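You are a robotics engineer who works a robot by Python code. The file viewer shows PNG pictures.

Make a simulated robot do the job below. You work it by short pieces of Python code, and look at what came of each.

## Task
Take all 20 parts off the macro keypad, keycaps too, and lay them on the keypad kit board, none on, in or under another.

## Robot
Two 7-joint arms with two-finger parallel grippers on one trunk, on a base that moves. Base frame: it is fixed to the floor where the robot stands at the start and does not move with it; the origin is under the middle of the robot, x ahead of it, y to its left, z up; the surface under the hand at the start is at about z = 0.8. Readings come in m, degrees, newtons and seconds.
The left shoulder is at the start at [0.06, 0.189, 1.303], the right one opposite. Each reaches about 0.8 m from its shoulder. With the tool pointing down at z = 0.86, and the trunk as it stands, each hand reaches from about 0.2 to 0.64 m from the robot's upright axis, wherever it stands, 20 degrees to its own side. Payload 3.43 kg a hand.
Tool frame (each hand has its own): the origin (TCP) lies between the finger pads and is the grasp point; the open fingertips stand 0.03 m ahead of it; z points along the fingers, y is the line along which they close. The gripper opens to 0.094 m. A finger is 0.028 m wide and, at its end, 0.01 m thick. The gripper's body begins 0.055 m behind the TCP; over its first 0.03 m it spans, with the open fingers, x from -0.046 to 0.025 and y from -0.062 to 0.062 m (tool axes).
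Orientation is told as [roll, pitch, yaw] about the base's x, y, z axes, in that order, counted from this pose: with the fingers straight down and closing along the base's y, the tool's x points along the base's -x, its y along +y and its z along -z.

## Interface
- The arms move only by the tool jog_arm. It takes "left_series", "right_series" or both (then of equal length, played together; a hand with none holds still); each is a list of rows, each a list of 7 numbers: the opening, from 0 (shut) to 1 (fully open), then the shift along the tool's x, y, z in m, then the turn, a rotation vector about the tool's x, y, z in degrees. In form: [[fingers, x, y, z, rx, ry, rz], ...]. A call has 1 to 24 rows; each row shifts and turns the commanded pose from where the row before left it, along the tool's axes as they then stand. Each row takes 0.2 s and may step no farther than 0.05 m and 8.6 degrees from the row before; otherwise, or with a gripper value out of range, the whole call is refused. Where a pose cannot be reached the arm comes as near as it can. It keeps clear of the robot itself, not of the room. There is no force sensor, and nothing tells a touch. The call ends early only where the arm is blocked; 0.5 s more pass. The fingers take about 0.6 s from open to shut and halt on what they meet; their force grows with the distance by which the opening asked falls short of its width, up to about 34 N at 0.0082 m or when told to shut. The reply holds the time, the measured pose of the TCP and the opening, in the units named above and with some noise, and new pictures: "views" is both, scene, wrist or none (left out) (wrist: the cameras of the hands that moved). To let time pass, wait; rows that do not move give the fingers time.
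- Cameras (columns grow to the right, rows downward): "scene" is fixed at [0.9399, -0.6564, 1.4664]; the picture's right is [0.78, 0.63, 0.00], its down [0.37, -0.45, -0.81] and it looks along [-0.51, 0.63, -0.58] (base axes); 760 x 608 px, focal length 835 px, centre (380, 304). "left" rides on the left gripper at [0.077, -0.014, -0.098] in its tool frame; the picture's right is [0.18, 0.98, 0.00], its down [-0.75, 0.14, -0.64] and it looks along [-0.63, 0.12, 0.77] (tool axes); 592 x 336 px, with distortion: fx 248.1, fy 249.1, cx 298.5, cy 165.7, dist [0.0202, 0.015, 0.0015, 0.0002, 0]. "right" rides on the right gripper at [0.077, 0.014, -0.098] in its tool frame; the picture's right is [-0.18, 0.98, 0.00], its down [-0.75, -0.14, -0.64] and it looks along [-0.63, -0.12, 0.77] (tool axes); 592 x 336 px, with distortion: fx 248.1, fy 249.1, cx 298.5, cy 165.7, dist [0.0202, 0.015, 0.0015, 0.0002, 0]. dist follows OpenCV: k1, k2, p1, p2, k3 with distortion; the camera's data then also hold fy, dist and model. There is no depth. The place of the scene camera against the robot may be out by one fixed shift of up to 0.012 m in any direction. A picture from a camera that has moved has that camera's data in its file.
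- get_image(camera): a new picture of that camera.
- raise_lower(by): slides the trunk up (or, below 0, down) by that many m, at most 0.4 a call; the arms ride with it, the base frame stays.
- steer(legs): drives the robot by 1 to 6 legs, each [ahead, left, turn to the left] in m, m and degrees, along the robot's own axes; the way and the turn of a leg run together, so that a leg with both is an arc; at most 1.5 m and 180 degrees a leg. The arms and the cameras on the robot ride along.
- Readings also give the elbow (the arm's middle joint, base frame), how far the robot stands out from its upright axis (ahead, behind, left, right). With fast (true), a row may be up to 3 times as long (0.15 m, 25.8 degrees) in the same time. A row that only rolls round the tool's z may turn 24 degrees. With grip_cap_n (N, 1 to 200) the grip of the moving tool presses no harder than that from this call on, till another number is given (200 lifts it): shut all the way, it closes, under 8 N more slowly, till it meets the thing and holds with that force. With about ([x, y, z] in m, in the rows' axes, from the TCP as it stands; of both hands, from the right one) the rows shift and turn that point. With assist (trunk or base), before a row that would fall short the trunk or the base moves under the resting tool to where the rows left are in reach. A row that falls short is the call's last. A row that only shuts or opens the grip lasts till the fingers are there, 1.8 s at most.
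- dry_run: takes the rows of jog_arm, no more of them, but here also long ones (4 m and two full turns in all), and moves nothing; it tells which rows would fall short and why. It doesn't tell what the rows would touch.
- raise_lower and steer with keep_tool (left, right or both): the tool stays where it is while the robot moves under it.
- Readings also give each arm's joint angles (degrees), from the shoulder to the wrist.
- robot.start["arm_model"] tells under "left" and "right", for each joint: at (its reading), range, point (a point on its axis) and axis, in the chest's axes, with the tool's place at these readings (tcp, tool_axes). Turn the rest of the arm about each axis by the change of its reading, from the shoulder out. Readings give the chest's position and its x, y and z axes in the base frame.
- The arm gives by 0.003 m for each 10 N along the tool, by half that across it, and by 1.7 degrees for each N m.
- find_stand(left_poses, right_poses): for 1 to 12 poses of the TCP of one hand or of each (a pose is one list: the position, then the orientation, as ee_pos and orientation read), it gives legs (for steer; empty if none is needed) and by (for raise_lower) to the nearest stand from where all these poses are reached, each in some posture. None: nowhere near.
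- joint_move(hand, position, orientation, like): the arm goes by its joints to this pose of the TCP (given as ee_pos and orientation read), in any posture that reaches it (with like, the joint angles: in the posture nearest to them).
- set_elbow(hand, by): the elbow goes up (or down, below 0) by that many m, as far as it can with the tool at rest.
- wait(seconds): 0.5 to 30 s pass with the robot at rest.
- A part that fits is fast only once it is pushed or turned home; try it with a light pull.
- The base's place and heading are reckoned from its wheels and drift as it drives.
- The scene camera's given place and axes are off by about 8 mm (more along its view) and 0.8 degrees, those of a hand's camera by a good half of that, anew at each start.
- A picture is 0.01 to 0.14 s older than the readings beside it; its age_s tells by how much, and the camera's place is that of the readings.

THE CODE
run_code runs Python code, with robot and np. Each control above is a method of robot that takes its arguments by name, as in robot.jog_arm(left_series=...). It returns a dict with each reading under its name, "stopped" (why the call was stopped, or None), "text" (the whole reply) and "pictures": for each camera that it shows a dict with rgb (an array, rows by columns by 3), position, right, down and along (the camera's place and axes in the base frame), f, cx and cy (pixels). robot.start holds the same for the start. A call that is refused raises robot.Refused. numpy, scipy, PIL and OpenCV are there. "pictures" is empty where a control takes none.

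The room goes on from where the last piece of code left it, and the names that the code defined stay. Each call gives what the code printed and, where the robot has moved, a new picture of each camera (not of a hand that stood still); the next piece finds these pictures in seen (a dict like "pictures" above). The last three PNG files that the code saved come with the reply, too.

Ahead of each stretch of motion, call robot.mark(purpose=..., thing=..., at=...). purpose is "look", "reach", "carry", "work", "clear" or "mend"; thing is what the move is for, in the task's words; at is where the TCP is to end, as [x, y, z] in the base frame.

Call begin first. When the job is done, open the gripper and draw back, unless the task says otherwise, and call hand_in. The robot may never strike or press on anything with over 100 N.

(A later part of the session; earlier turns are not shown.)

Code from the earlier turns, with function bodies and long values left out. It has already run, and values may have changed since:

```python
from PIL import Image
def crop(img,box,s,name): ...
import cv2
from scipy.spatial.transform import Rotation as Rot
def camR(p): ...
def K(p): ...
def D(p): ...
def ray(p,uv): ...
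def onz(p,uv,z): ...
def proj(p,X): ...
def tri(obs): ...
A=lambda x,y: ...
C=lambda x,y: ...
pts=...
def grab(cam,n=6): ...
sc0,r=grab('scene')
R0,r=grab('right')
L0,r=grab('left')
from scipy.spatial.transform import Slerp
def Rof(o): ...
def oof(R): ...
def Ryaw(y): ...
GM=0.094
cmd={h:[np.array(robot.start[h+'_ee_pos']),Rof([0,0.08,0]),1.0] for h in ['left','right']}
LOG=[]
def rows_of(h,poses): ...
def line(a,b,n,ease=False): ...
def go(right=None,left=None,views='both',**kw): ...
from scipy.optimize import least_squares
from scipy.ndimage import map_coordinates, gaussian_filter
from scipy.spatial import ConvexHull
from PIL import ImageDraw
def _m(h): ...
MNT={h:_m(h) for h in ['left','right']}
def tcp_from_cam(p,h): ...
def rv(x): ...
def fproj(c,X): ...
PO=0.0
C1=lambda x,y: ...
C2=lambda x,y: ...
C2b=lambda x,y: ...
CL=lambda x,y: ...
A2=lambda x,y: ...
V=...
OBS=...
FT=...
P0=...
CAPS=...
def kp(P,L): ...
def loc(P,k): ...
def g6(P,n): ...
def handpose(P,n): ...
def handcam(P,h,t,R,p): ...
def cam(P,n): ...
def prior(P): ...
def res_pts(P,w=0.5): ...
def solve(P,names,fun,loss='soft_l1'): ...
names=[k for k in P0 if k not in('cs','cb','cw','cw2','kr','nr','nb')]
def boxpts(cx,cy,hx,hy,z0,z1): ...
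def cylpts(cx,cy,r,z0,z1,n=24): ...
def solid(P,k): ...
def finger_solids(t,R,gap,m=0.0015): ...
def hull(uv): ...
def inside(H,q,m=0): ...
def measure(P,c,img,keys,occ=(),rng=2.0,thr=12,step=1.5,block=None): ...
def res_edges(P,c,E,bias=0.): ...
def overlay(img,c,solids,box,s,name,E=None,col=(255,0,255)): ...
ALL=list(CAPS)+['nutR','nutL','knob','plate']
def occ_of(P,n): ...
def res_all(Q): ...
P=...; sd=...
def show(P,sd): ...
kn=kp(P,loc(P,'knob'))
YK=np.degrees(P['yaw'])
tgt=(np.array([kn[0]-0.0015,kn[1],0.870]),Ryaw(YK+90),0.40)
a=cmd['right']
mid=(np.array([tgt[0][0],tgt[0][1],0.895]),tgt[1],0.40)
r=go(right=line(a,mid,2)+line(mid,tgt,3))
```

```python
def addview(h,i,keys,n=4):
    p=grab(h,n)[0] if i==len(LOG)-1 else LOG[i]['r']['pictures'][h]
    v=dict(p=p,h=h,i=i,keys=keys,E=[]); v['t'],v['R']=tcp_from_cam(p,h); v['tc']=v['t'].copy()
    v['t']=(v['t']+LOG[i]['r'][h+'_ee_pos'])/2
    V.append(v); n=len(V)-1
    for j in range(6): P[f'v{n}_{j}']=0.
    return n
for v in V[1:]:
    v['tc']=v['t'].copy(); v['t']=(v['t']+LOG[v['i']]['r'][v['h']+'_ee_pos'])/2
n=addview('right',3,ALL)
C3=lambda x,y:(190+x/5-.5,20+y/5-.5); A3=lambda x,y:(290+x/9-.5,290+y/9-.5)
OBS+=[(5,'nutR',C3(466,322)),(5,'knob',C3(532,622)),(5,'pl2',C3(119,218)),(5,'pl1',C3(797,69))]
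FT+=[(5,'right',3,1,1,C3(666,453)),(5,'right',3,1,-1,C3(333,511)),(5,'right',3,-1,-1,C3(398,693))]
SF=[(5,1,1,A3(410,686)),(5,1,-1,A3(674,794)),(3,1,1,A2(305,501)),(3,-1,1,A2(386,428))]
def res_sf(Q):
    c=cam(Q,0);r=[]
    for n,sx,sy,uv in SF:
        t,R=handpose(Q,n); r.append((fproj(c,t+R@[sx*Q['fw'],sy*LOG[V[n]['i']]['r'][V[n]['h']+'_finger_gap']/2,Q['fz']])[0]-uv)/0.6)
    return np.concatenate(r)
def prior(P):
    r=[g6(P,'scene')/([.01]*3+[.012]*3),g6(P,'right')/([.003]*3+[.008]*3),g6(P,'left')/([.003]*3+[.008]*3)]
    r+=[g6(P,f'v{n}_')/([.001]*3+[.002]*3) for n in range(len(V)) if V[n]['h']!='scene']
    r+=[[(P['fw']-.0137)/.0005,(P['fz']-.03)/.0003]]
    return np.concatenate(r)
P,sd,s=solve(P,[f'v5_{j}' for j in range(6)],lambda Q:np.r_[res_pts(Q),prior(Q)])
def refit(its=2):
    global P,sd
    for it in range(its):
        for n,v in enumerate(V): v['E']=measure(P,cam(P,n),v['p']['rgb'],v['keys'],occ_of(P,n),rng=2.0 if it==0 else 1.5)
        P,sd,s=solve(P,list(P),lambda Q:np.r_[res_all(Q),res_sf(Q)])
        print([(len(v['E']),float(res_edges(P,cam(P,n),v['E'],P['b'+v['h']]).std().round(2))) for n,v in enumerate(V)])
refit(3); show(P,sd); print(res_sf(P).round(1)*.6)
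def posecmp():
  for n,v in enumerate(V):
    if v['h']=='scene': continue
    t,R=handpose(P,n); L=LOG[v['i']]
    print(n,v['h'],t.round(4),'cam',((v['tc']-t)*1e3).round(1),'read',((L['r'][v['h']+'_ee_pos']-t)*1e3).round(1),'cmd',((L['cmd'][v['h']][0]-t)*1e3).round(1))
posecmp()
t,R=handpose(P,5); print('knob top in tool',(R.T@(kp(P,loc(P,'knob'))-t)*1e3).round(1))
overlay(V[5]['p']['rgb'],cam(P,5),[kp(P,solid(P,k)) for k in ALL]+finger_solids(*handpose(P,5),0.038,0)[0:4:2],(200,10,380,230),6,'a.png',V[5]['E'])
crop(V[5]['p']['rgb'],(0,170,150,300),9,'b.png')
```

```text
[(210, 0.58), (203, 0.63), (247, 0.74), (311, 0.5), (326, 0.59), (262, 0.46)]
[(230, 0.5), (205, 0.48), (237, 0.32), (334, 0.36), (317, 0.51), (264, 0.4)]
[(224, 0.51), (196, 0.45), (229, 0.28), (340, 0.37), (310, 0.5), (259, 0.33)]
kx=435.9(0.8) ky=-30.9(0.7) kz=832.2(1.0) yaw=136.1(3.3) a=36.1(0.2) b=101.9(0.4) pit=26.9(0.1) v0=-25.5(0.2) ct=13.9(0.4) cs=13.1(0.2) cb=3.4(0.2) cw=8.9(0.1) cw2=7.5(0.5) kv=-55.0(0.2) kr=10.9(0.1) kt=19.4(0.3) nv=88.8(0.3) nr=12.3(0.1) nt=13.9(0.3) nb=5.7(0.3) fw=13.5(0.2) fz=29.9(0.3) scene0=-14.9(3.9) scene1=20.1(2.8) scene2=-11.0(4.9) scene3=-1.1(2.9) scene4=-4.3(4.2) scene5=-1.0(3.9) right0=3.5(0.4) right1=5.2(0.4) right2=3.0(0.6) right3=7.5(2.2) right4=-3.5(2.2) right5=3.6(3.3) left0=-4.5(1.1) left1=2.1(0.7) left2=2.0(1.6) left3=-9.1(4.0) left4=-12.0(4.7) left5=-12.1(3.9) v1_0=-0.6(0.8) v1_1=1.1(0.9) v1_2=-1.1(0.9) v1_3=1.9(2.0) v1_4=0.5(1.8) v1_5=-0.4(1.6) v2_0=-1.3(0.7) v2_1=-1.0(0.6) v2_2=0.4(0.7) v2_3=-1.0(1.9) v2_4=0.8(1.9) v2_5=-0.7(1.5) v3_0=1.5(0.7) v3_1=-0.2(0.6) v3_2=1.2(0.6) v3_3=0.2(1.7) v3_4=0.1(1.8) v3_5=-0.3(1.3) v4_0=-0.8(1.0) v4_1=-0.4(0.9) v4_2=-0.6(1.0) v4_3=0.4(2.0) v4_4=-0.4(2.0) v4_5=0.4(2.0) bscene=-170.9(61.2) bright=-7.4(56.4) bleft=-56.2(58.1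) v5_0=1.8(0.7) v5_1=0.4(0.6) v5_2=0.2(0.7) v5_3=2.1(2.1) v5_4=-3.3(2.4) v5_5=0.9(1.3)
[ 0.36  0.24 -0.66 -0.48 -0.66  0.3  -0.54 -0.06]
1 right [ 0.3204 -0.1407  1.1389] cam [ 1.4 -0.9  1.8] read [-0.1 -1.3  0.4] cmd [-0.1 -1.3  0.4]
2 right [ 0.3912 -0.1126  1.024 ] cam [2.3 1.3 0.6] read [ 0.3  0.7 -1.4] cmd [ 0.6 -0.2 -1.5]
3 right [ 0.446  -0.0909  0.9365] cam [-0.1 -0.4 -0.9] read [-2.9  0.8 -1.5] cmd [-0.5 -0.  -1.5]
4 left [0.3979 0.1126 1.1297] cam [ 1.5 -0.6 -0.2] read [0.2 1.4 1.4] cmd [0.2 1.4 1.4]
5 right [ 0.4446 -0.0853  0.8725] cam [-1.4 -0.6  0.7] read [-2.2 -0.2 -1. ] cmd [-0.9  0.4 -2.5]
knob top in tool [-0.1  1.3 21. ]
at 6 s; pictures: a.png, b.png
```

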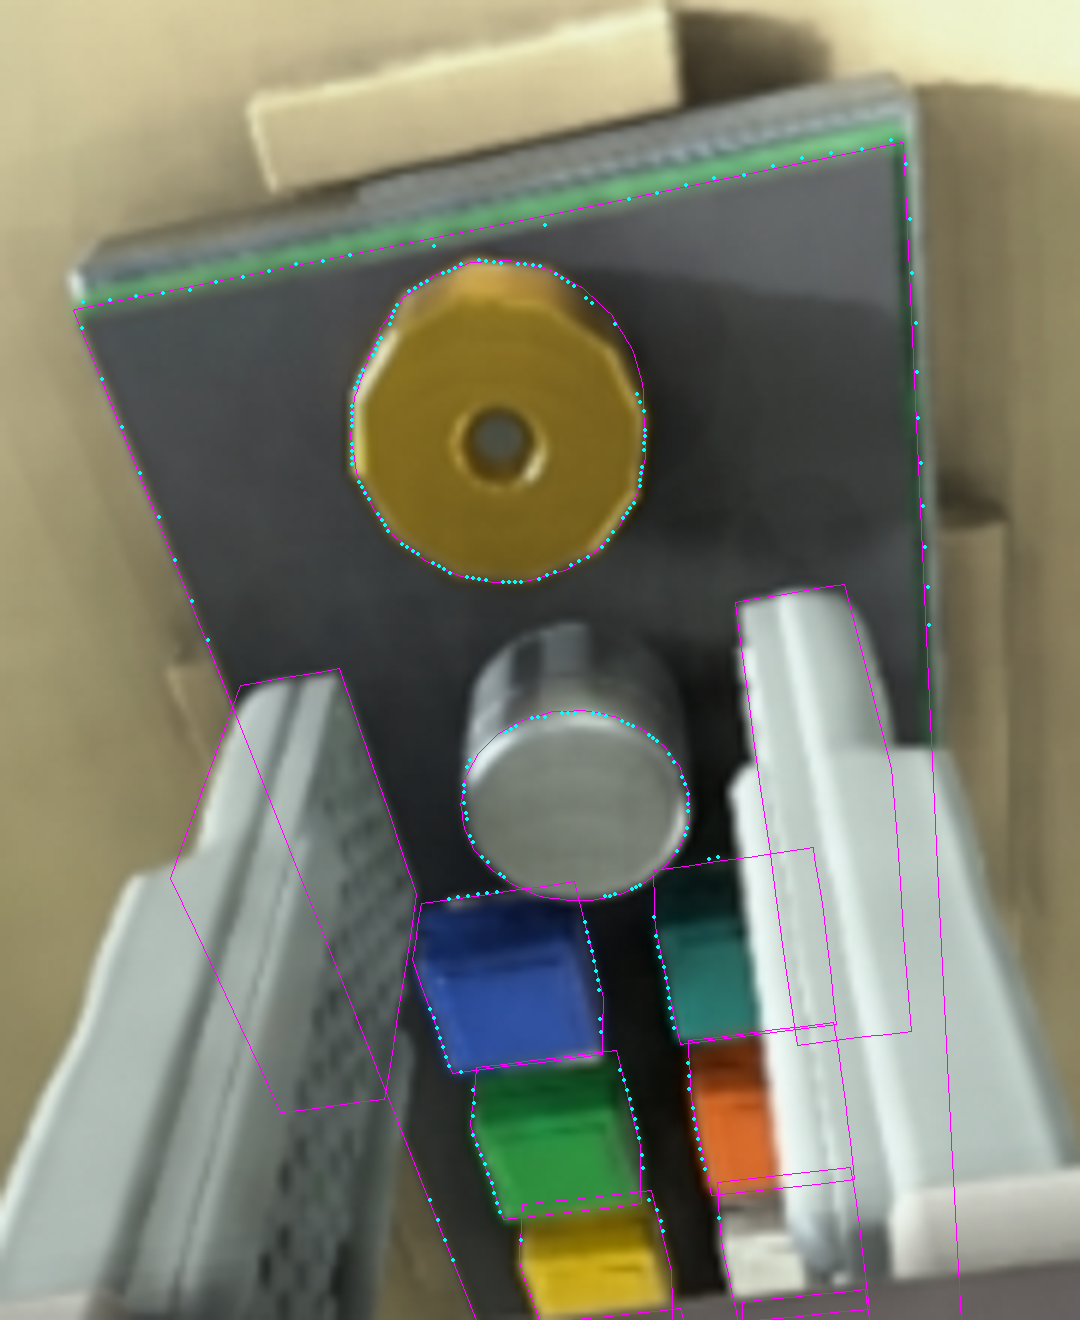

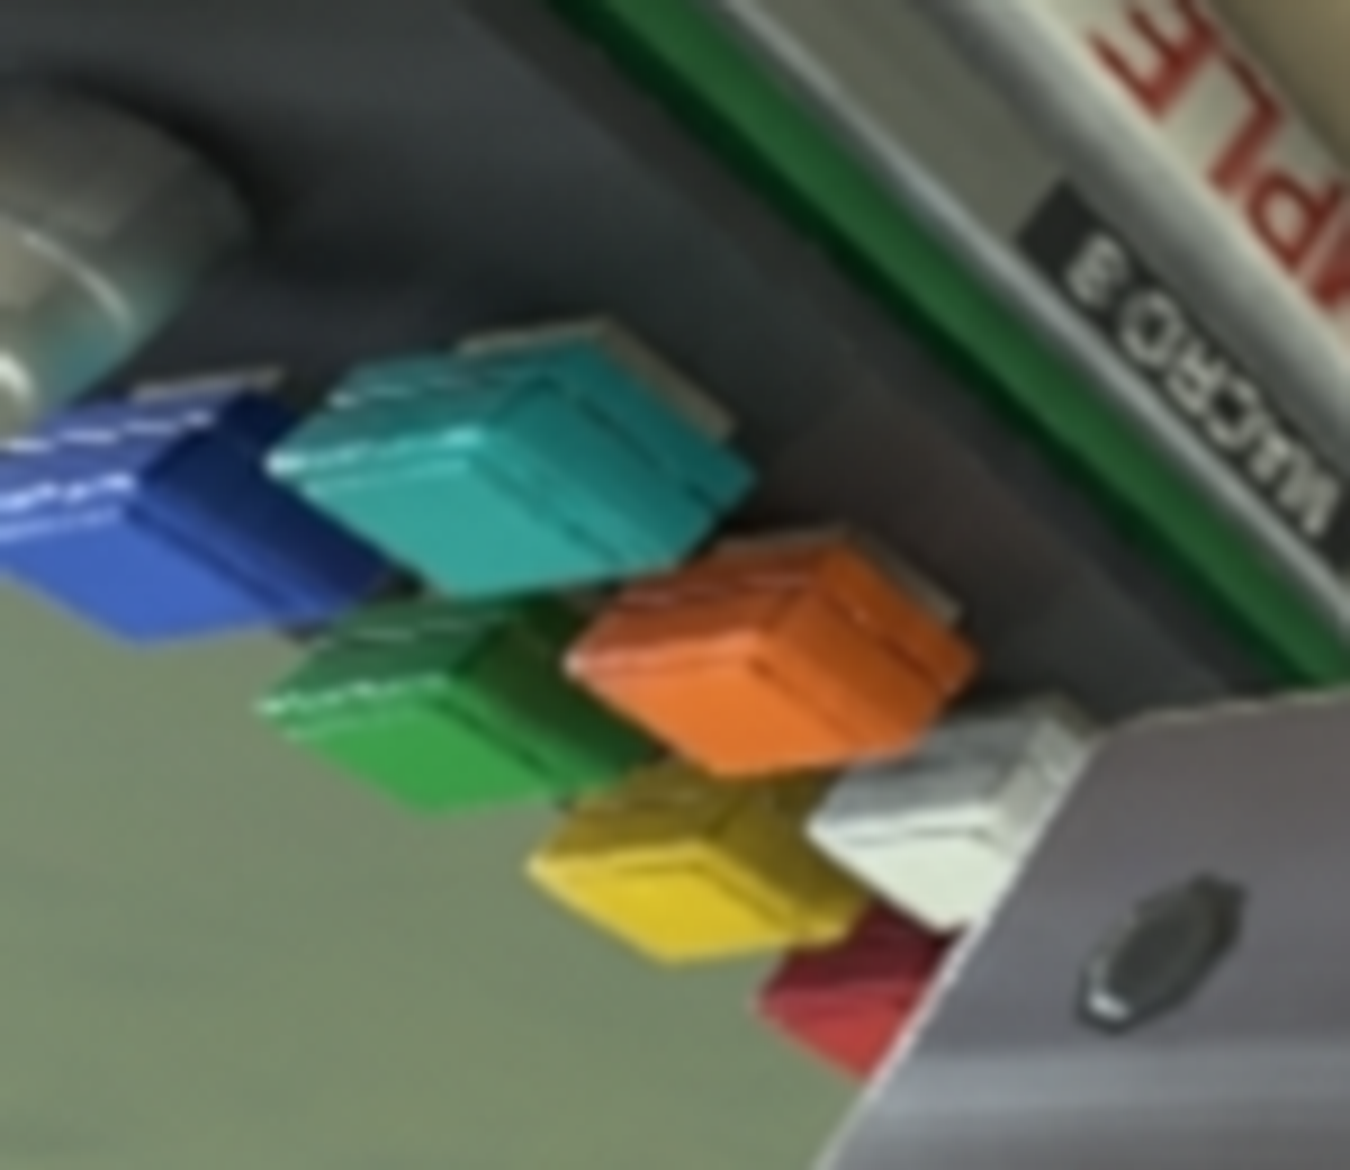

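```python
p,R,g=cmd['right']; q=p+R@[0,0.0012,0.003]
r=go(right=[(q,R,0.30),(q,R,0.12)],views='none')
robot.mark(purpose='work',thing='knob: pull it off its shaft',at=(q+[0,0,0.03]).tolist())
a=cmd['right']
r=go(right=line(a,(q+[0,0,0.007],R,0.12),3))
def chk(r,h='right',box=(290,290,460,430)):
    crop(r['pictures'][h]['rgb'],(190,20,410,240),5,'c.png')
    overlay(r['pictures']['scene']['rgb'],cam(P,0),[kp(P,solid(P,k)) for k in ['plate','nutR','nutL']],box,7,'a.png')
chk(r)
```

```text
4 right t 6.4 pos [0.4417, -0.0853, 0.8705] err mm [-0.8 -0.3  3.5] ori [0.0, 0.1, 97.8] gap 0.0207
5 right t 7.3 pos [0.4401, -0.0855, 0.8728] err mm [-2.4 -0.5 -1.2] ori [0.0, 0.2, 97.8] gap 0.0207
at 7 s; pictures: scene, right, c.png, a.png
```

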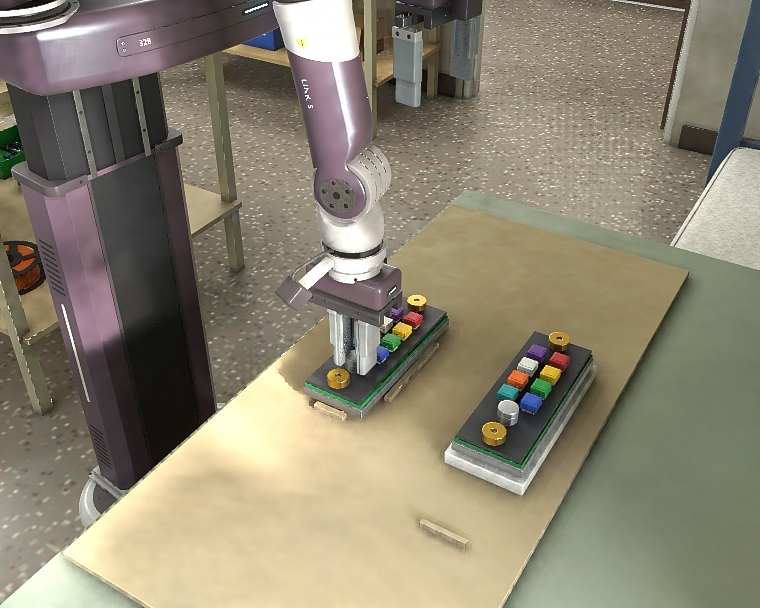

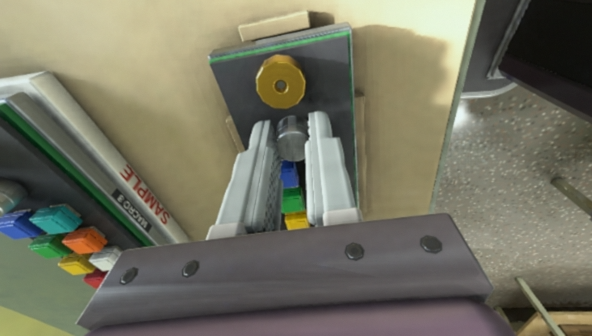

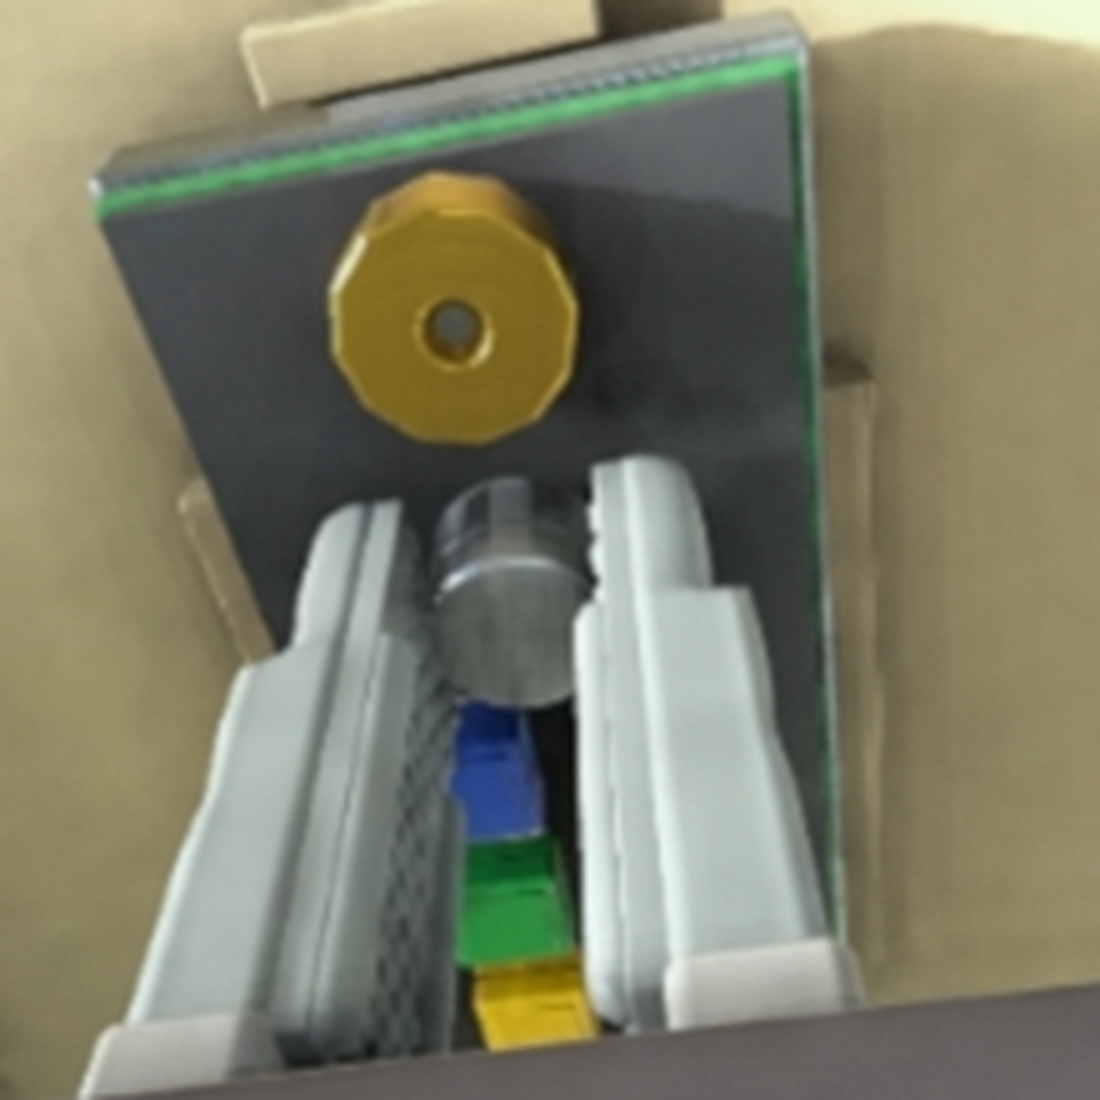

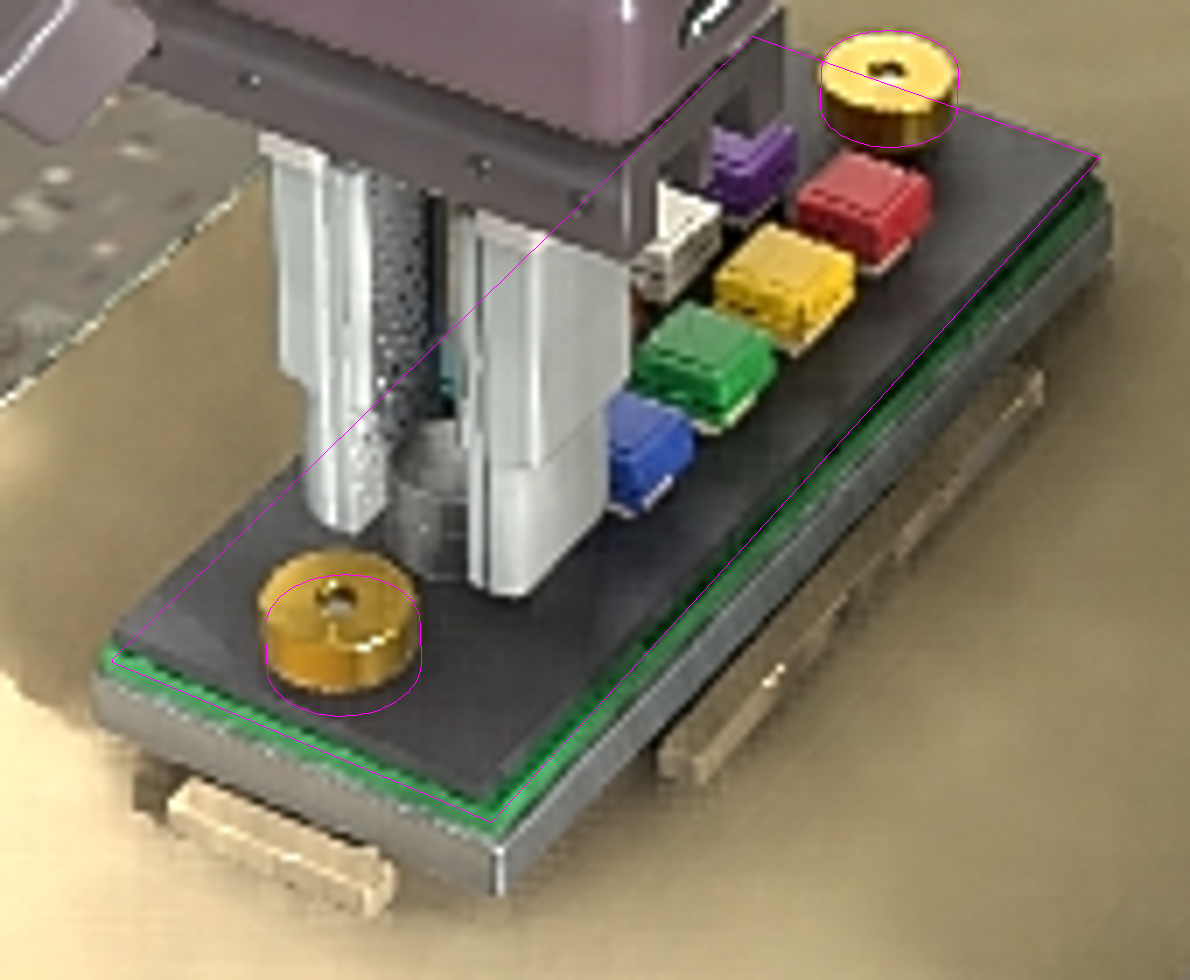

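```python
def cray(c,uv):
    n=cv2.undistortPoints(np.array(uv,float).reshape(1,1,2),c['K'],c['D']).ravel()
    d=c['R'].T@np.array([n[0],n[1],1.]); return c['position'],d/np.linalg.norm(d)
def ctri(obs):
    A_=np.zeros((3,3));b=np.zeros(3)
    for c,uv in obs:
        o,d=cray(c,uv);M=np.eye(3)-np.outer(d,d);A_+=M;b+=M@o
    X=np.linalg.solve(A_,b); return X,[np.round(fproj(c,X)[0]-uv,1).tolist() for c,uv in obs]
def conz(c,uv,z):
    o,d=cray(c,uv); return o+d*(z-o[2])/d[2]
def tok(X,Q=None):
    Q=Q or P; c,s=np.cos(Q['yaw']),np.sin(Q['yaw']); return (np.array(X)-[Q['kx'],Q['ky'],Q['kz']])@np.array([[c,s,0],[-s,c,0],[0,0,1]]).T
B=lambda x,y:(295+x/8-.5,285+y/8-.5); E5=lambda x,y:(200+x/6-.5,10+y/6-.5)
c0,c5=cam(P,0),cam(P,5)
for nm,ob in {'case top':[(c0,B(540,1035)),(c5,E5(72,275))],'case bot':[(c0,B(540,1083)),(c5,E5(98,243))],'pcb':[(c0,B(535,1005)),(c5,E5(80,300))],
   'case top2':[(c0,B(75,842)),(c5,E5(915,95))],'case bot2':[(c0,B(78,882)),(c5,E5(893,74))],
   'rail top':[(c0,B(385,1055)),(c5,E5(250,105))],'railtop in':[(c0,B(408,1033)),(c5,E5(272,190))],'rail top2':[(c0,B(152,958)),(c5,E5(668,8))],
   'board c':[(c0,(63,553)),(cam(P,1),(362/2.5-.5,243/2.5-.5))],'board c2':[(c0,(452,204)),(cam(P,2),(1328/2.5-.5,485/2.5-.5))]}.items():
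    X,e=ctri(ob); print(nm,(tok(X)*1e3).round(1),X.round(4),e)
for w in(-.02,-.025,-.03,-.035): print(w,(tok(conz(c0,B(388,1085),P['kz']+w))*1e3).round(1),(tok(conz(c0,B(760,930),P['kz']+w))*1e3).round(1))
def kR(): return Rot.from_euler('z',P['yaw']).as_matrix()
def holdpose(side,v,w,tilt,back=0.):
    s,c=np.sin(np.radians(tilt)),np.cos(np.radians(tilt))
    z=np.array([0,-side*s,-c]);x=np.array([0,-side*c,s]);R=kR()@np.c_[x,np.cross(z,x),z]
    return kp(P,[0,v,w])-(0.03+back)*R[:,2],R
hp,hR=holdpose(1,0.048,-0.008,50); print(hp,oof(hR))
pre=(hp-0.04*hR[:,2]+[0,0,0.025],hR,1.0)
path=line(cmd['left'],pre,15)
d=robot.dry_run(left_series=rows_of('left',path+line(pre,(hp,hR,1.0),3)));print(d['text'])
```

```text
case top [  38.8 -102.4   -9.2] [ 0.4883 -0.127   0.8229] [[-0.2, 0.2], [-0.2, 0.6]]
case bot [  38.7 -102.5  -18.2] [ 0.4882 -0.1272  0.814 ] [[-0.3, 0.2], [-0.2, 0.7]]
pcb [  37.4 -101.2   -5.3] [ 0.4867 -0.126   0.8269] [[-0.2, 0.1], [-0.1, 0.5]]
case top2 [ -38.4 -103.1   -9.1] [ 0.4119 -0.1382  0.823 ] [[-0.1, 0.0], [-0.2, 0.2]]
case bot2 [ -37.6 -103.7  -15.9] [ 0.4127 -0.1387  0.8163] [[0.0, -0.0], [0.1, -0.1]]
rail top [  19.4 -111.7  -14.9] [ 0.4703 -0.1389  0.8172] [[-0.3, 0.1], [-0.2, 0.6]]
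railtop in [  19.5 -105.1  -15.7] [ 0.4695 -0.1324  0.8165] [[0.2, -0.1], [0.2, -0.5]]
rail top2 [ -18.7 -112.5  -14.5] [ 0.4326 -0.1448  0.8177] [[-0.0, 0.0], [-0.0, 0.1]]
board c [-108.6 -393.2  -25.2] [ 0.3816 -0.4352  0.8069] [[0.3, 0.0], [-0.2, -0.1]]
board c2 [-109.2  402.4  -30. ] [0.2731 0.353  0.8022] [[-0.1, 0.2], [0.2, 0.2]]
-0.02 [  20.2 -111.8  -20. ] [ 47.9 -58.  -20. ]
-0.025 [  17.2 -107.5  -25. ] [ 45.1 -53.2 -25. ]
-0.03 [  14.2 -103.1  -30. ] [ 42.4 -48.5 -30. ]
-0.035 [ 11.3 -98.8 -35. ] [ 39.6 -43.8 -35. ]
[0.42626698 0.03945965 0.84345422] [-6.36110936e-15  5.00000000e+01  9.77957016e+01]
every row is in reach
at 7 s; pictures: scene
```

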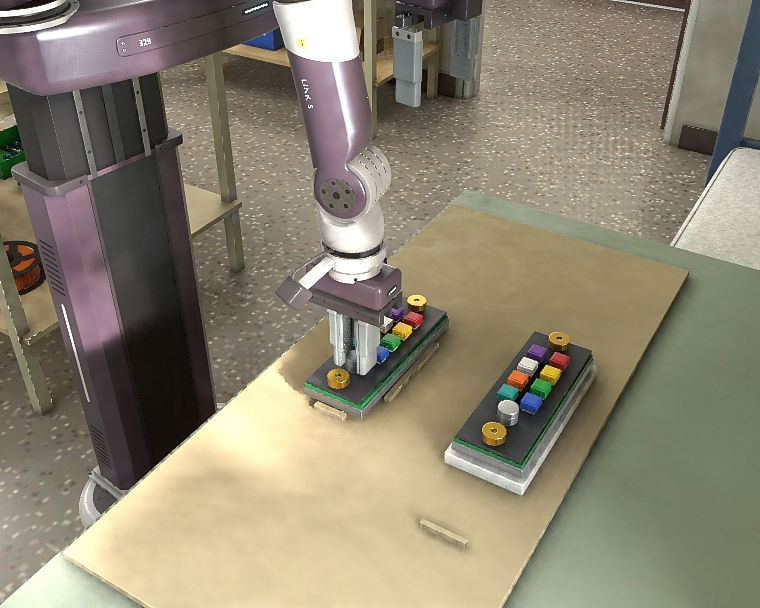

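```python
def holdpose(side,vp,w,tilt=60):
    s,c=np.sin(np.radians(tilt)),np.cos(np.radians(tilt))
    z=np.array([0,-side*s,-c]);x=np.array([0,-side*c,s]);R=kR()@np.c_[x,np.cross(z,x),z]
    return kp(P,[0,vp,w])-R@[-0.0137,0,0.03],R
hp,hR=holdpose(1,0.036,0.); GH=0.055/GM
pre=(hp+kR()@[0,0.012,0.028],hR,GH)
def bez(a,ctrl,b,n,rs=None,ease=True):
    pts_=[np.array(a[0],float)]+[np.array(c,float) for c in ctrl]+[np.array(b[0],float)]
    from math import comb
    m=len(pts_)-1; u=np.linspace(0,1,200)
    Cv=sum(comb(m,i)*((u**i)*(1-u)**(m-i))[:,None]*pts_[i] for i in range(m+1))
    L=np.r_[0,np.cumsum(np.linalg.norm(np.diff(Cv,axis=0),axis=1))];L/=L[-1]
    sl=Slerp([0,1],Rot.from_matrix([a[1],b[1]]));out=[]
    for i in range(1,n+1):
        s=i/n; e=0.5*s+0.5*(0.5-0.5*np.cos(np.pi*s)) if ease else s
        r0,r1=rs or (0,1); sr=float(np.clip((s-r0)/(r1-r0),0,1))
        out.append((np.array([np.interp(e,L,Cv[:,j]) for j in range(3)]),sl(sr).as_matrix(),a[2]*(1-s)+b[2]*s))
    return out
path=bez(cmd['left'],[pre[0]+[0,0.04,0.08]],pre,15)
d=robot.dry_run(left_series=rows_of('left',path+line(pre,(hp,hR,GH),3)));print(d['text'])
p,R,g=cmd['right']
robot.mark(purpose='reach',thing='macro keypad: hold it down for the pulls',at=hp.tolist())
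r=go(left=path,right=line(cmd['right'],(p-[0,0,0.0055],R,g),3)); print(r['text'])
crop(r['pictures']['left']['rgb'],(0,0,592,336),2.5,'c.png')
```

```text
left hand would fall short: row 15 (row 15: joint 6 at its end (1 is at the shoulder); short by 0.01 m and 8.0 degrees; another posture of the arm reaches the last pose; with assist the robot looks for a place from which the rows are in reach)
6 right t 12.3 pos [0.4422, -0.0849, 0.8701] err mm [-0.3  0.1  1.6] ori [0.0, 0.1, 97.8] gap 0.0207
6 left t 12.3 pos [0.4255, 0.0401, 0.8973] err mm [-1.3  4.5 10.3] ori [-5.2, 54.9, 87.4] gap 0.0552
time_s: 12.3
left_ee_pos: [0.4255, 0.0401, 0.8973]
left_orientation: [-5.2, 54.9, 87.4]
left_finger_gap: 0.0552
left_joint angles: [2.9, 78.5, 17.8, 81.9, 89.8, 55.1, -1.8]
left_elbow: [0.3681, 0.2026, 1.2822]
left hand out of reach, approached as far as the arm can: row 15 (row 15: joint 6 at its end (1 is at the shoulder); short by 0.01 m and 8.0 degrees)
right_ee_pos: [0.4422, -0.0849, 0.8701]
right_orientation: [0.0, 0.1, 97.8]
right_finger_gap: 0.0207
right_joint angles: [-15.3, 65.3, 25.9, 76.7, -0.8, 12.0, -81.7]
right_elbow: [0.3504, -0.1073, 1.3327]
left joints allow a turn about the tool's z of: [170.0, -170.0]
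right joints allow a turn about the tool's z of: [250.0, -90.0]
trunk travel left (down, up): [-0.875, 0.115]
robot x, y, heading: [-0.0027, 0.0018, 0.0]
stands out: [0.492, 0.23, 0.258, 0.269]
chest position: [0.0035, -0.0007, 1.3054]
chest axes: [[1.0, 0.0, -0.0023], [0.0, 1.0, 0.0], [0.0023, 0.0, 1.0]]
at 12 s; pictures: scene, right, left, c.png
```

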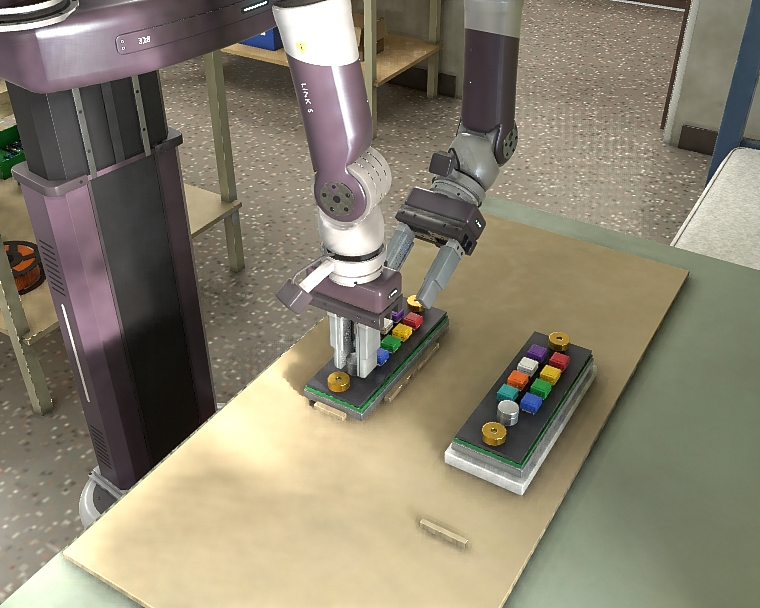

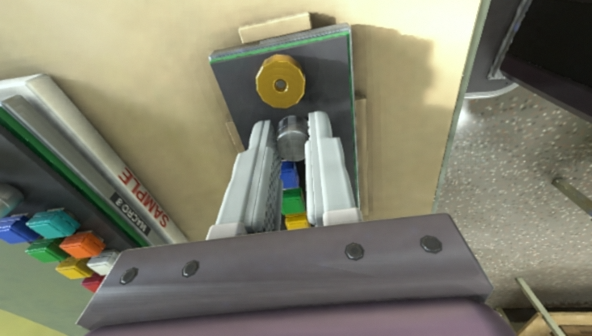

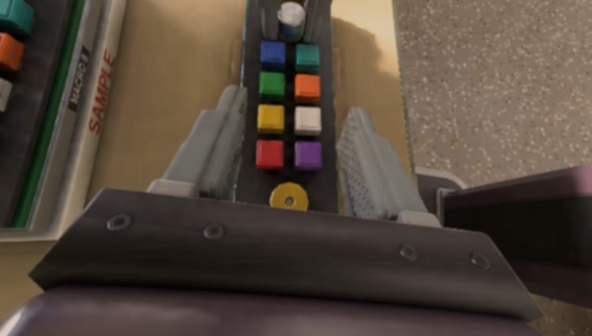

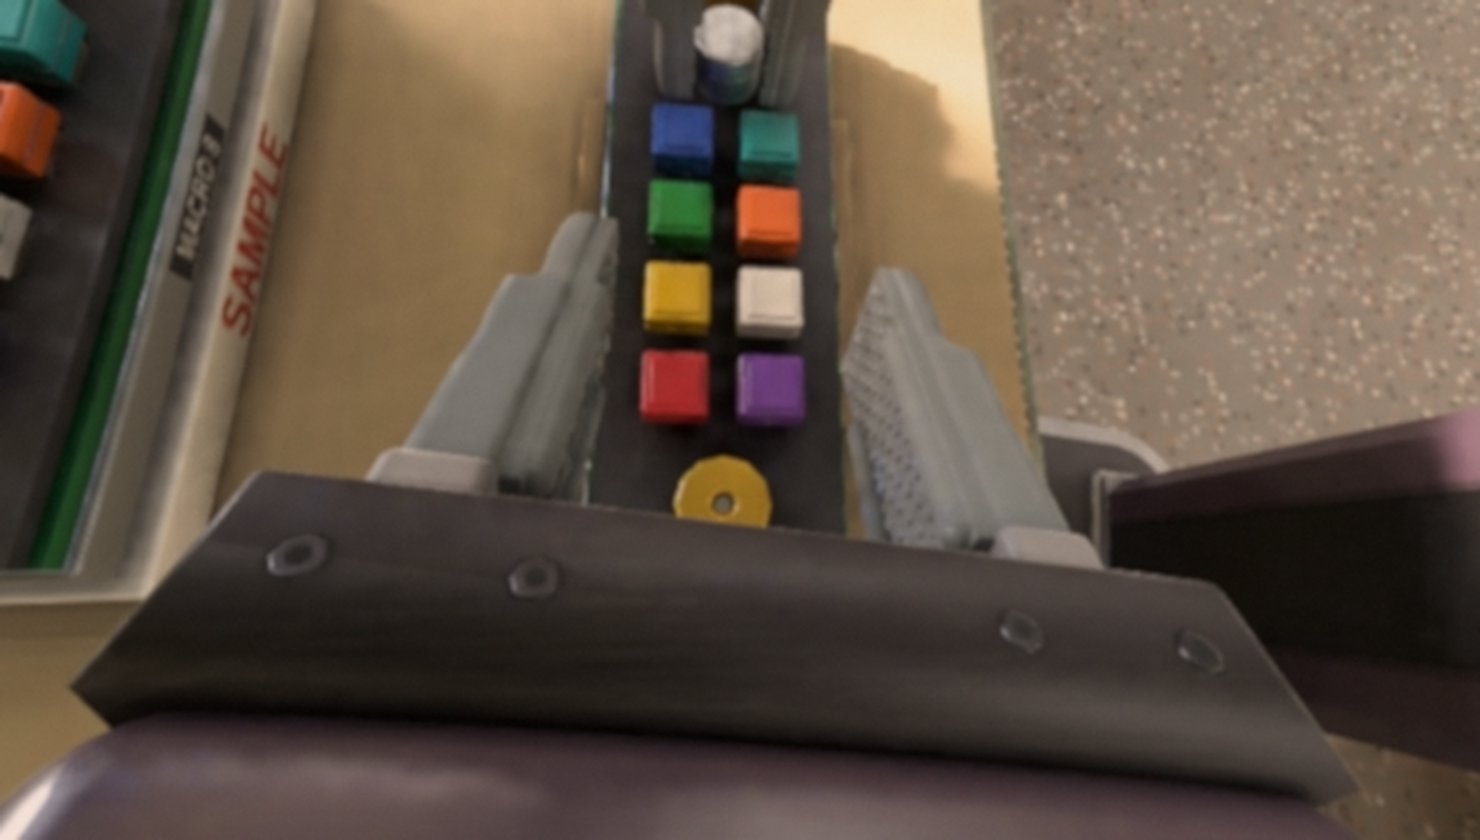

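```python
print(robot.dry_run(left_series=[[GH,0,0,0,0,0,0]])['text'])
# keypad shift since the start, from the scene camera
def fitkey(c,img,keys,occ=(),Q=None,names=('kx','ky','yaw'),block=None,rng=2.):
    Q=dict(Q or P)
    for it in range(3):
        E=measure(Q,c,img,keys,occ,rng=rng if it==0 else 1.5,block=block)
        Q,sd_,s=solve(Q,list(names),lambda X:res_edges(X,c,E,0)/0.5)
    return Q,E
def hands_occ(r):
    o=[]
    for h in('left','right'): o+=finger_solids(np.array(r[h+'_ee_pos']),Rof(r[h+'_orientation']),r[h+'_finger_gap'],0.003)
    return o
sc6=grab('scene',4)[0]
ks=['nutR','red','yellow','green','plate']
for img in (sc0['rgb'],sc6['rgb']):
    Q,E=fitkey(cam(P,0),img,ks,hands_occ(LOG[6]['r']),block=ALL); print(len(E),[round((Q[k]-P[k])*1e3,2) for k in('kx','ky','yaw')])
n=addview('left',6,[k for k in ALL if k!='knob'])
CL6=lambda x,y:(x/2.5-.5,y/2.5-.5)
t,R=handpose(P,n); print(t,oof(R))
overlay(V[n]['p']['rgb'],cam(P,n),[kp(P,solid(P,k)) for k in ALL]+finger_solids(t,R,0.0552,0)[0:4:2],(200,0,400,220),6,'a.png')
crop(V[n]['p']['rgb'],(200,0,400,220),6,'b.png')
```

```text
every row is in reach
82 [np.float64(-0.14), np.float64(-0.51), np.float64(2.77)]
86 [np.float64(-0.22), np.float64(-0.67), np.float64(2.8)]
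[0.42540831 0.03960354 0.89645335] [-5.19569602 54.82502962 87.45208518]
at 12 s; pictures: scene, a.png, b.png
```

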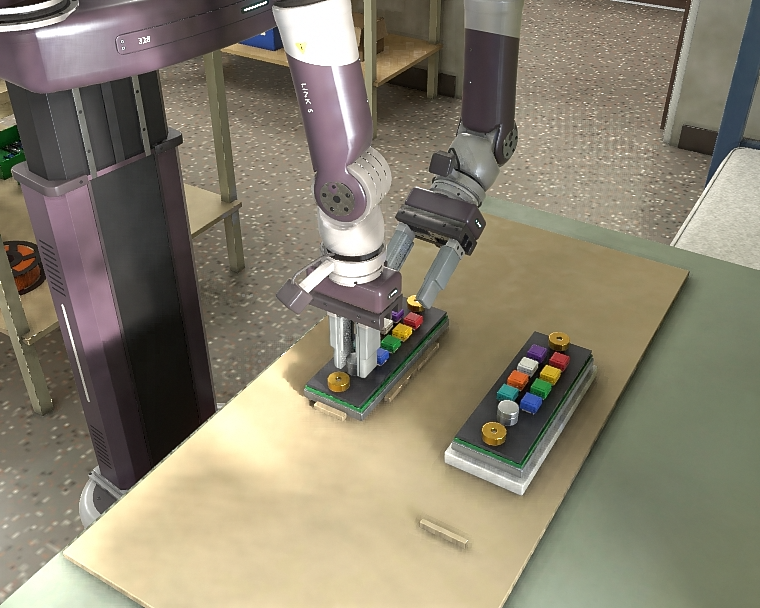

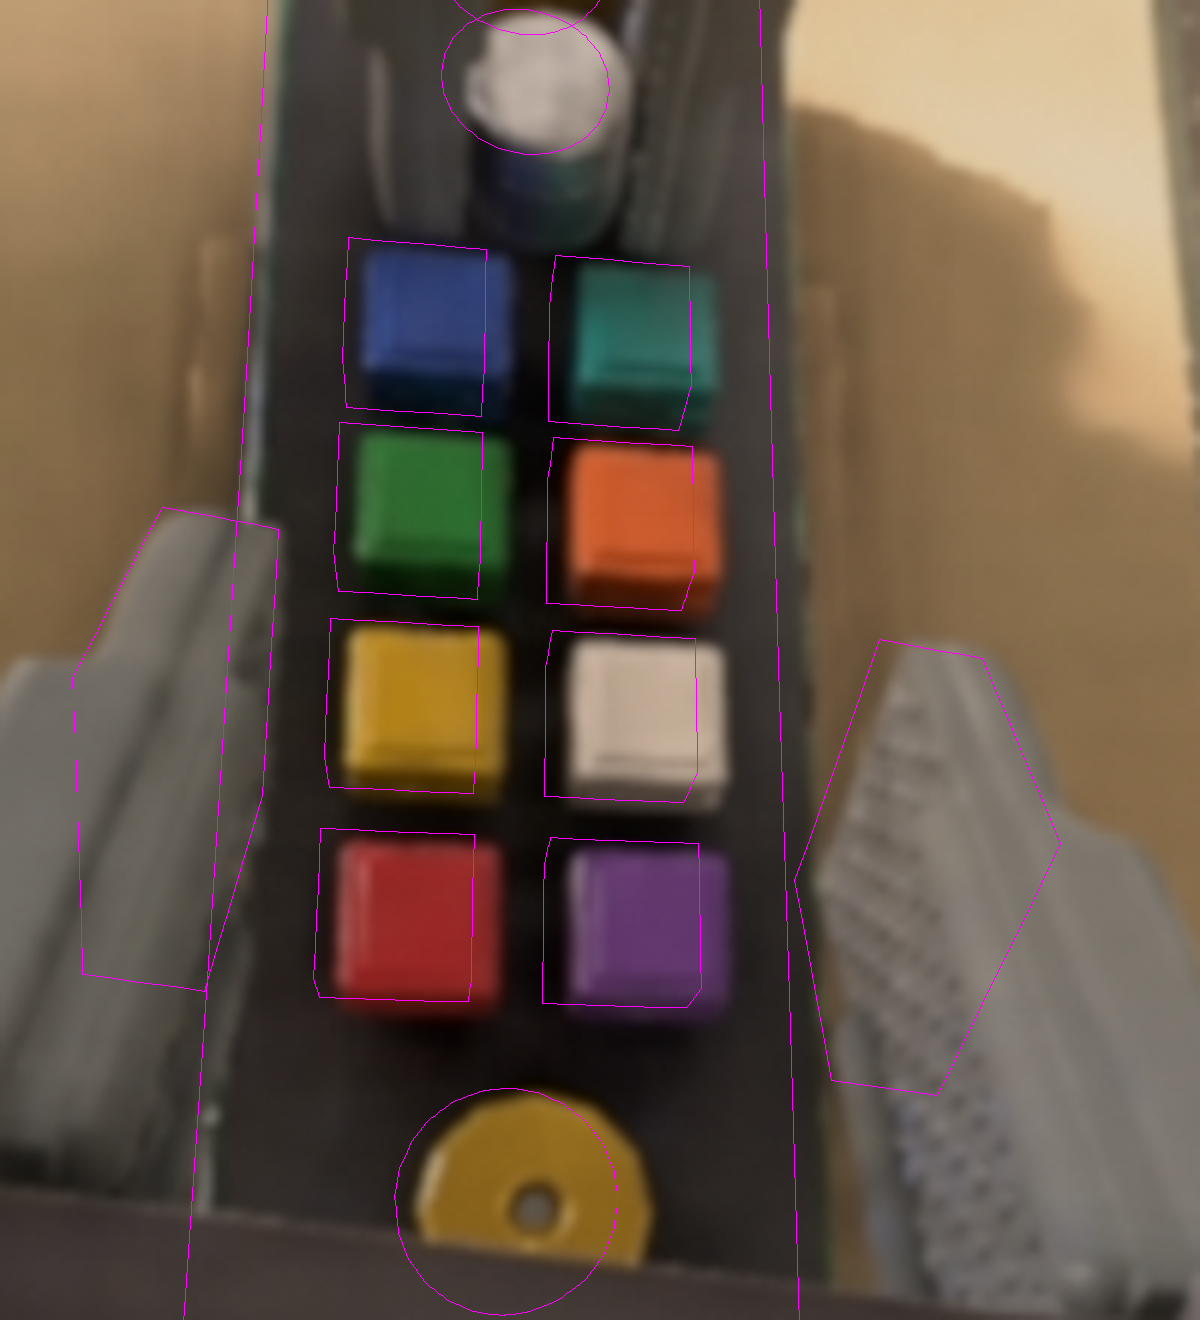

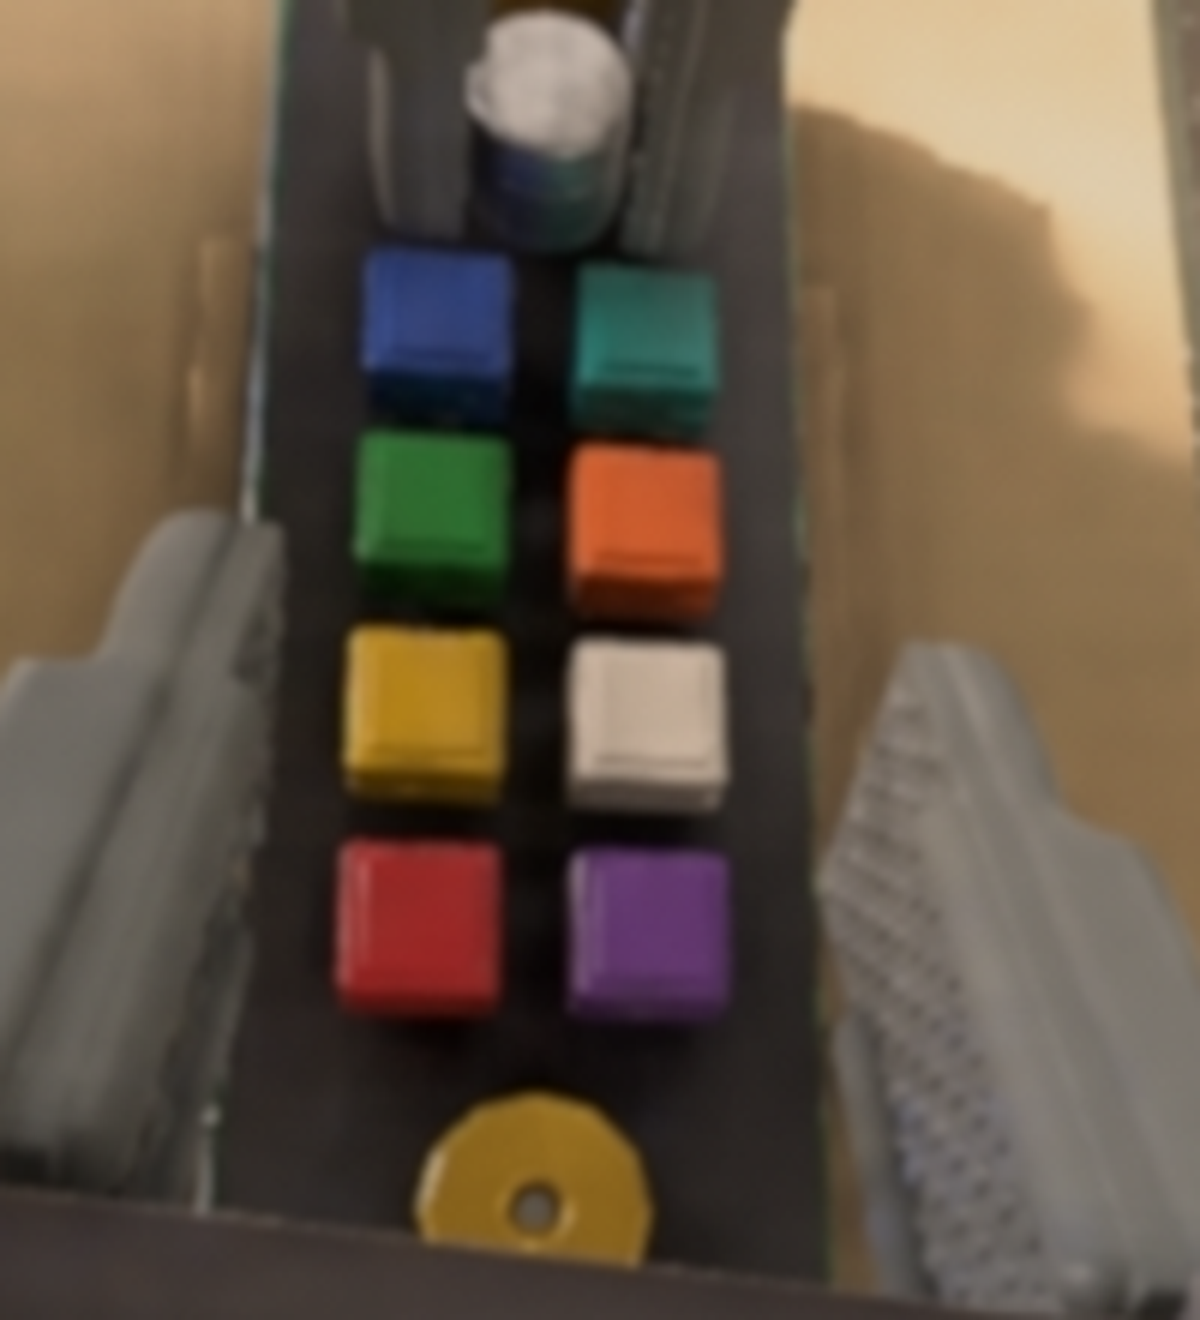

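```python
L6=lambda x,y:(200+x/6-.5,y/6-.5)
OBS+=[(6,'nutL',L6(536,1210)),(6,'knob',L6(548,84)),(6,'blue',L6(438,302)),(6,'teal',L6(647,320)),(6,'purple',L6(654,912)),(6,'red',L6(420,904)),(6,'white',L6(650,700))]
FT+=[(6,'left',6,1,-1,L6(280,524)),(6,'left',6,1,1,L6(905,643)),(6,'left',6,-1,1,L6(818,885))]
P,sd,s=solve(P,[f'v6_{j}' for j in range(6)]+[f'v4_{j}' for j in range(6)]+[f'left{j}' for j in range(6)],lambda Q:np.r_[res_pts(Q),prior(Q)])
refit(3); show(P,sd); posecmp()
print((res_pts(P)*.5)[-2*len(FT):].round(1))
t,R=handpose(P,6)
overlay(V[6]['p']['rgb'],cam(P,6),[kp(P,solid(P,k)) for k in ALL]+finger_solids(t,R,0.0552,0)[0:4:2],(200,0,400,220),6,'a.png',V[6]['E'])
cmd['left']=[t.copy(),Rof(LOG[6]['r']['left_orientation']),GH]; LOG[6]['cmd']['left']=[t.copy(),cmd['left'][1],GH]
hp,hR=holdpose(1,0.036,0.,50); pre=(hp+[0,0,0.012],hR,GH)
print(hp,robot.dry_run(left_series=rows_of('left',line(cmd['left'],pre,4)+[(hp-[0,0,0.006],hR,GH)]))['text'])
```

```text
[(222, 0.55), (212, 0.7), (217, 0.43), (340, 0.45), (294, 0.49), (257, 0.43), (464, 0.57)]
[(224, 0.53), (198, 0.45), (222, 0.31), (341, 0.37), (300, 0.46), (259, 0.33), (457, 0.36)]
[(222, 0.52), (196, 0.41), (224, 0.29), (338, 0.36), (304, 0.48), (260, 0.31), (456, 0.35)]
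kx=435.0(0.5) ky=-31.8(0.5) kz=831.8(0.8) yaw=137.2(2.5) a=36.1(0.1) b=101.1(0.3) pit=26.7(0.1) v0=-24.9(0.1) ct=14.2(0.4) cs=13.0(0.2) cb=3.8(0.2) cw=9.0(0.1) cw2=7.5(0.5) kv=-54.4(0.2) kr=10.9(0.1) kt=19.7(0.3) nv=88.0(0.2) nr=12.3(0.1) nt=14.2(0.3) nb=6.1(0.3) fw=13.5(0.1) fz=30.0(0.3) scene0=-17.9(3.4) scene1=24.5(2.5) scene2=-11.1(4.7) scene3=-3.9(2.8) scene4=-6.2(4.2) scene5=0.9(3.2) right0=3.0(0.4) right1=5.2(0.4) right2=3.1(0.5) right3=8.1(2.2) right4=-0.9(2.1) right5=3.3(2.5) left0=-8.2(0.5) left1=1.5(0.4) left2=4.8(0.7) left3=-6.4(2.4) left4=1.0(2.9) left5=-11.9(2.7) v1_0=-0.2(0.8) v1_1=1.4(0.8) v1_2=-2.4(1.0) v1_3=1.1(1.9) v1_4=0.0(1.8) v1_5=-1.0(1.6) v2_0=-1.8(0.7) v2_1=-0.8(0.6) v2_2=-0.1(0.6) v2_3=-1.1(1.9) v2_4=0.7(1.9) v2_5=-0.7(1.5) v3_0=0.6(0.6) v3_1=-0.3(0.5) v3_2=1.0(0.6) v3_3=-0.2(1.7) v3_4=0.3(1.8) v3_5=0.1(1.3) v4_0=-0.5(0.8) v4_1=0.1(0.8) v4_2=0.8(0.9) v4_3=-0.2(1.8) v4_4=-1.7(2.1) v4_5=1.3(1.8) bscene=-193.4(57.1) bright=-24.4(49.6) bleft=-12.8(56.9) v5_0=0.9(0.6) v5_1=0.1(0.5) v5_2=0.1(0.6) v5_3=1.6(2.0) v5_4=-2.3(2.1) v5_5=1.4(1.3) v6_0=0.8(0.6) v6_1=-0.5(0.6) v6_2=0.0(0.7) v6_3=-2.1(2.2) v6_4=-0.0(1.8) v6_5=-0.4(1.7)
1 right [ 0.3209 -0.1404  1.1375] cam [ 0.9 -1.2  3.1] read [-0.6 -1.6  1.8] cmd [-0.6 -1.6  1.8]
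2 right [ 0.3907 -0.1124  1.0235] cam [2.8 1.1 1.1] read [ 0.8  0.5 -0.9] cmd [ 1.2 -0.4 -1. ]
3 right [ 0.4451 -0.0909  0.9363] cam [ 0.9 -0.3 -0.7] read [-2.   0.8 -1.3] cmd [ 0.4  0.  -1.3]
4 left [0.3983 0.113  1.131 ] cam [ 1.1 -1.1 -1.6] read [-0.2  1.   0.1] cmd [-0.2  1.   0.1]
5 right [ 0.4437 -0.0856  0.8725] cam [-0.5 -0.3  0.8] read [-1.3  0.1 -1. ] cmd [-0.   0.7 -2.5]
6 left [0.4263 0.0391 0.8965] cam [-0.9 -0.  -0.9] read [-0.8  1.   0.8] cmd [ 0.5 -3.5 -9.4]
[ 0.4 -0.3 -0.4  0.3  0.2  0.1 -0.  -0.3 -0.3 -0.2 -0.   0.3 -0.1  0.2
  0.5 -0.4  0.   0.5  0.1 -0.6 -0.3  0.5  0.2  0.1 -0.3  0.   0.6  0.7
 -0.3  0.1 -0.2 -0.1]
[0.42812121 0.0179197  0.86156629] every row is in reach
at 12 s; pictures: scene, a.png
```

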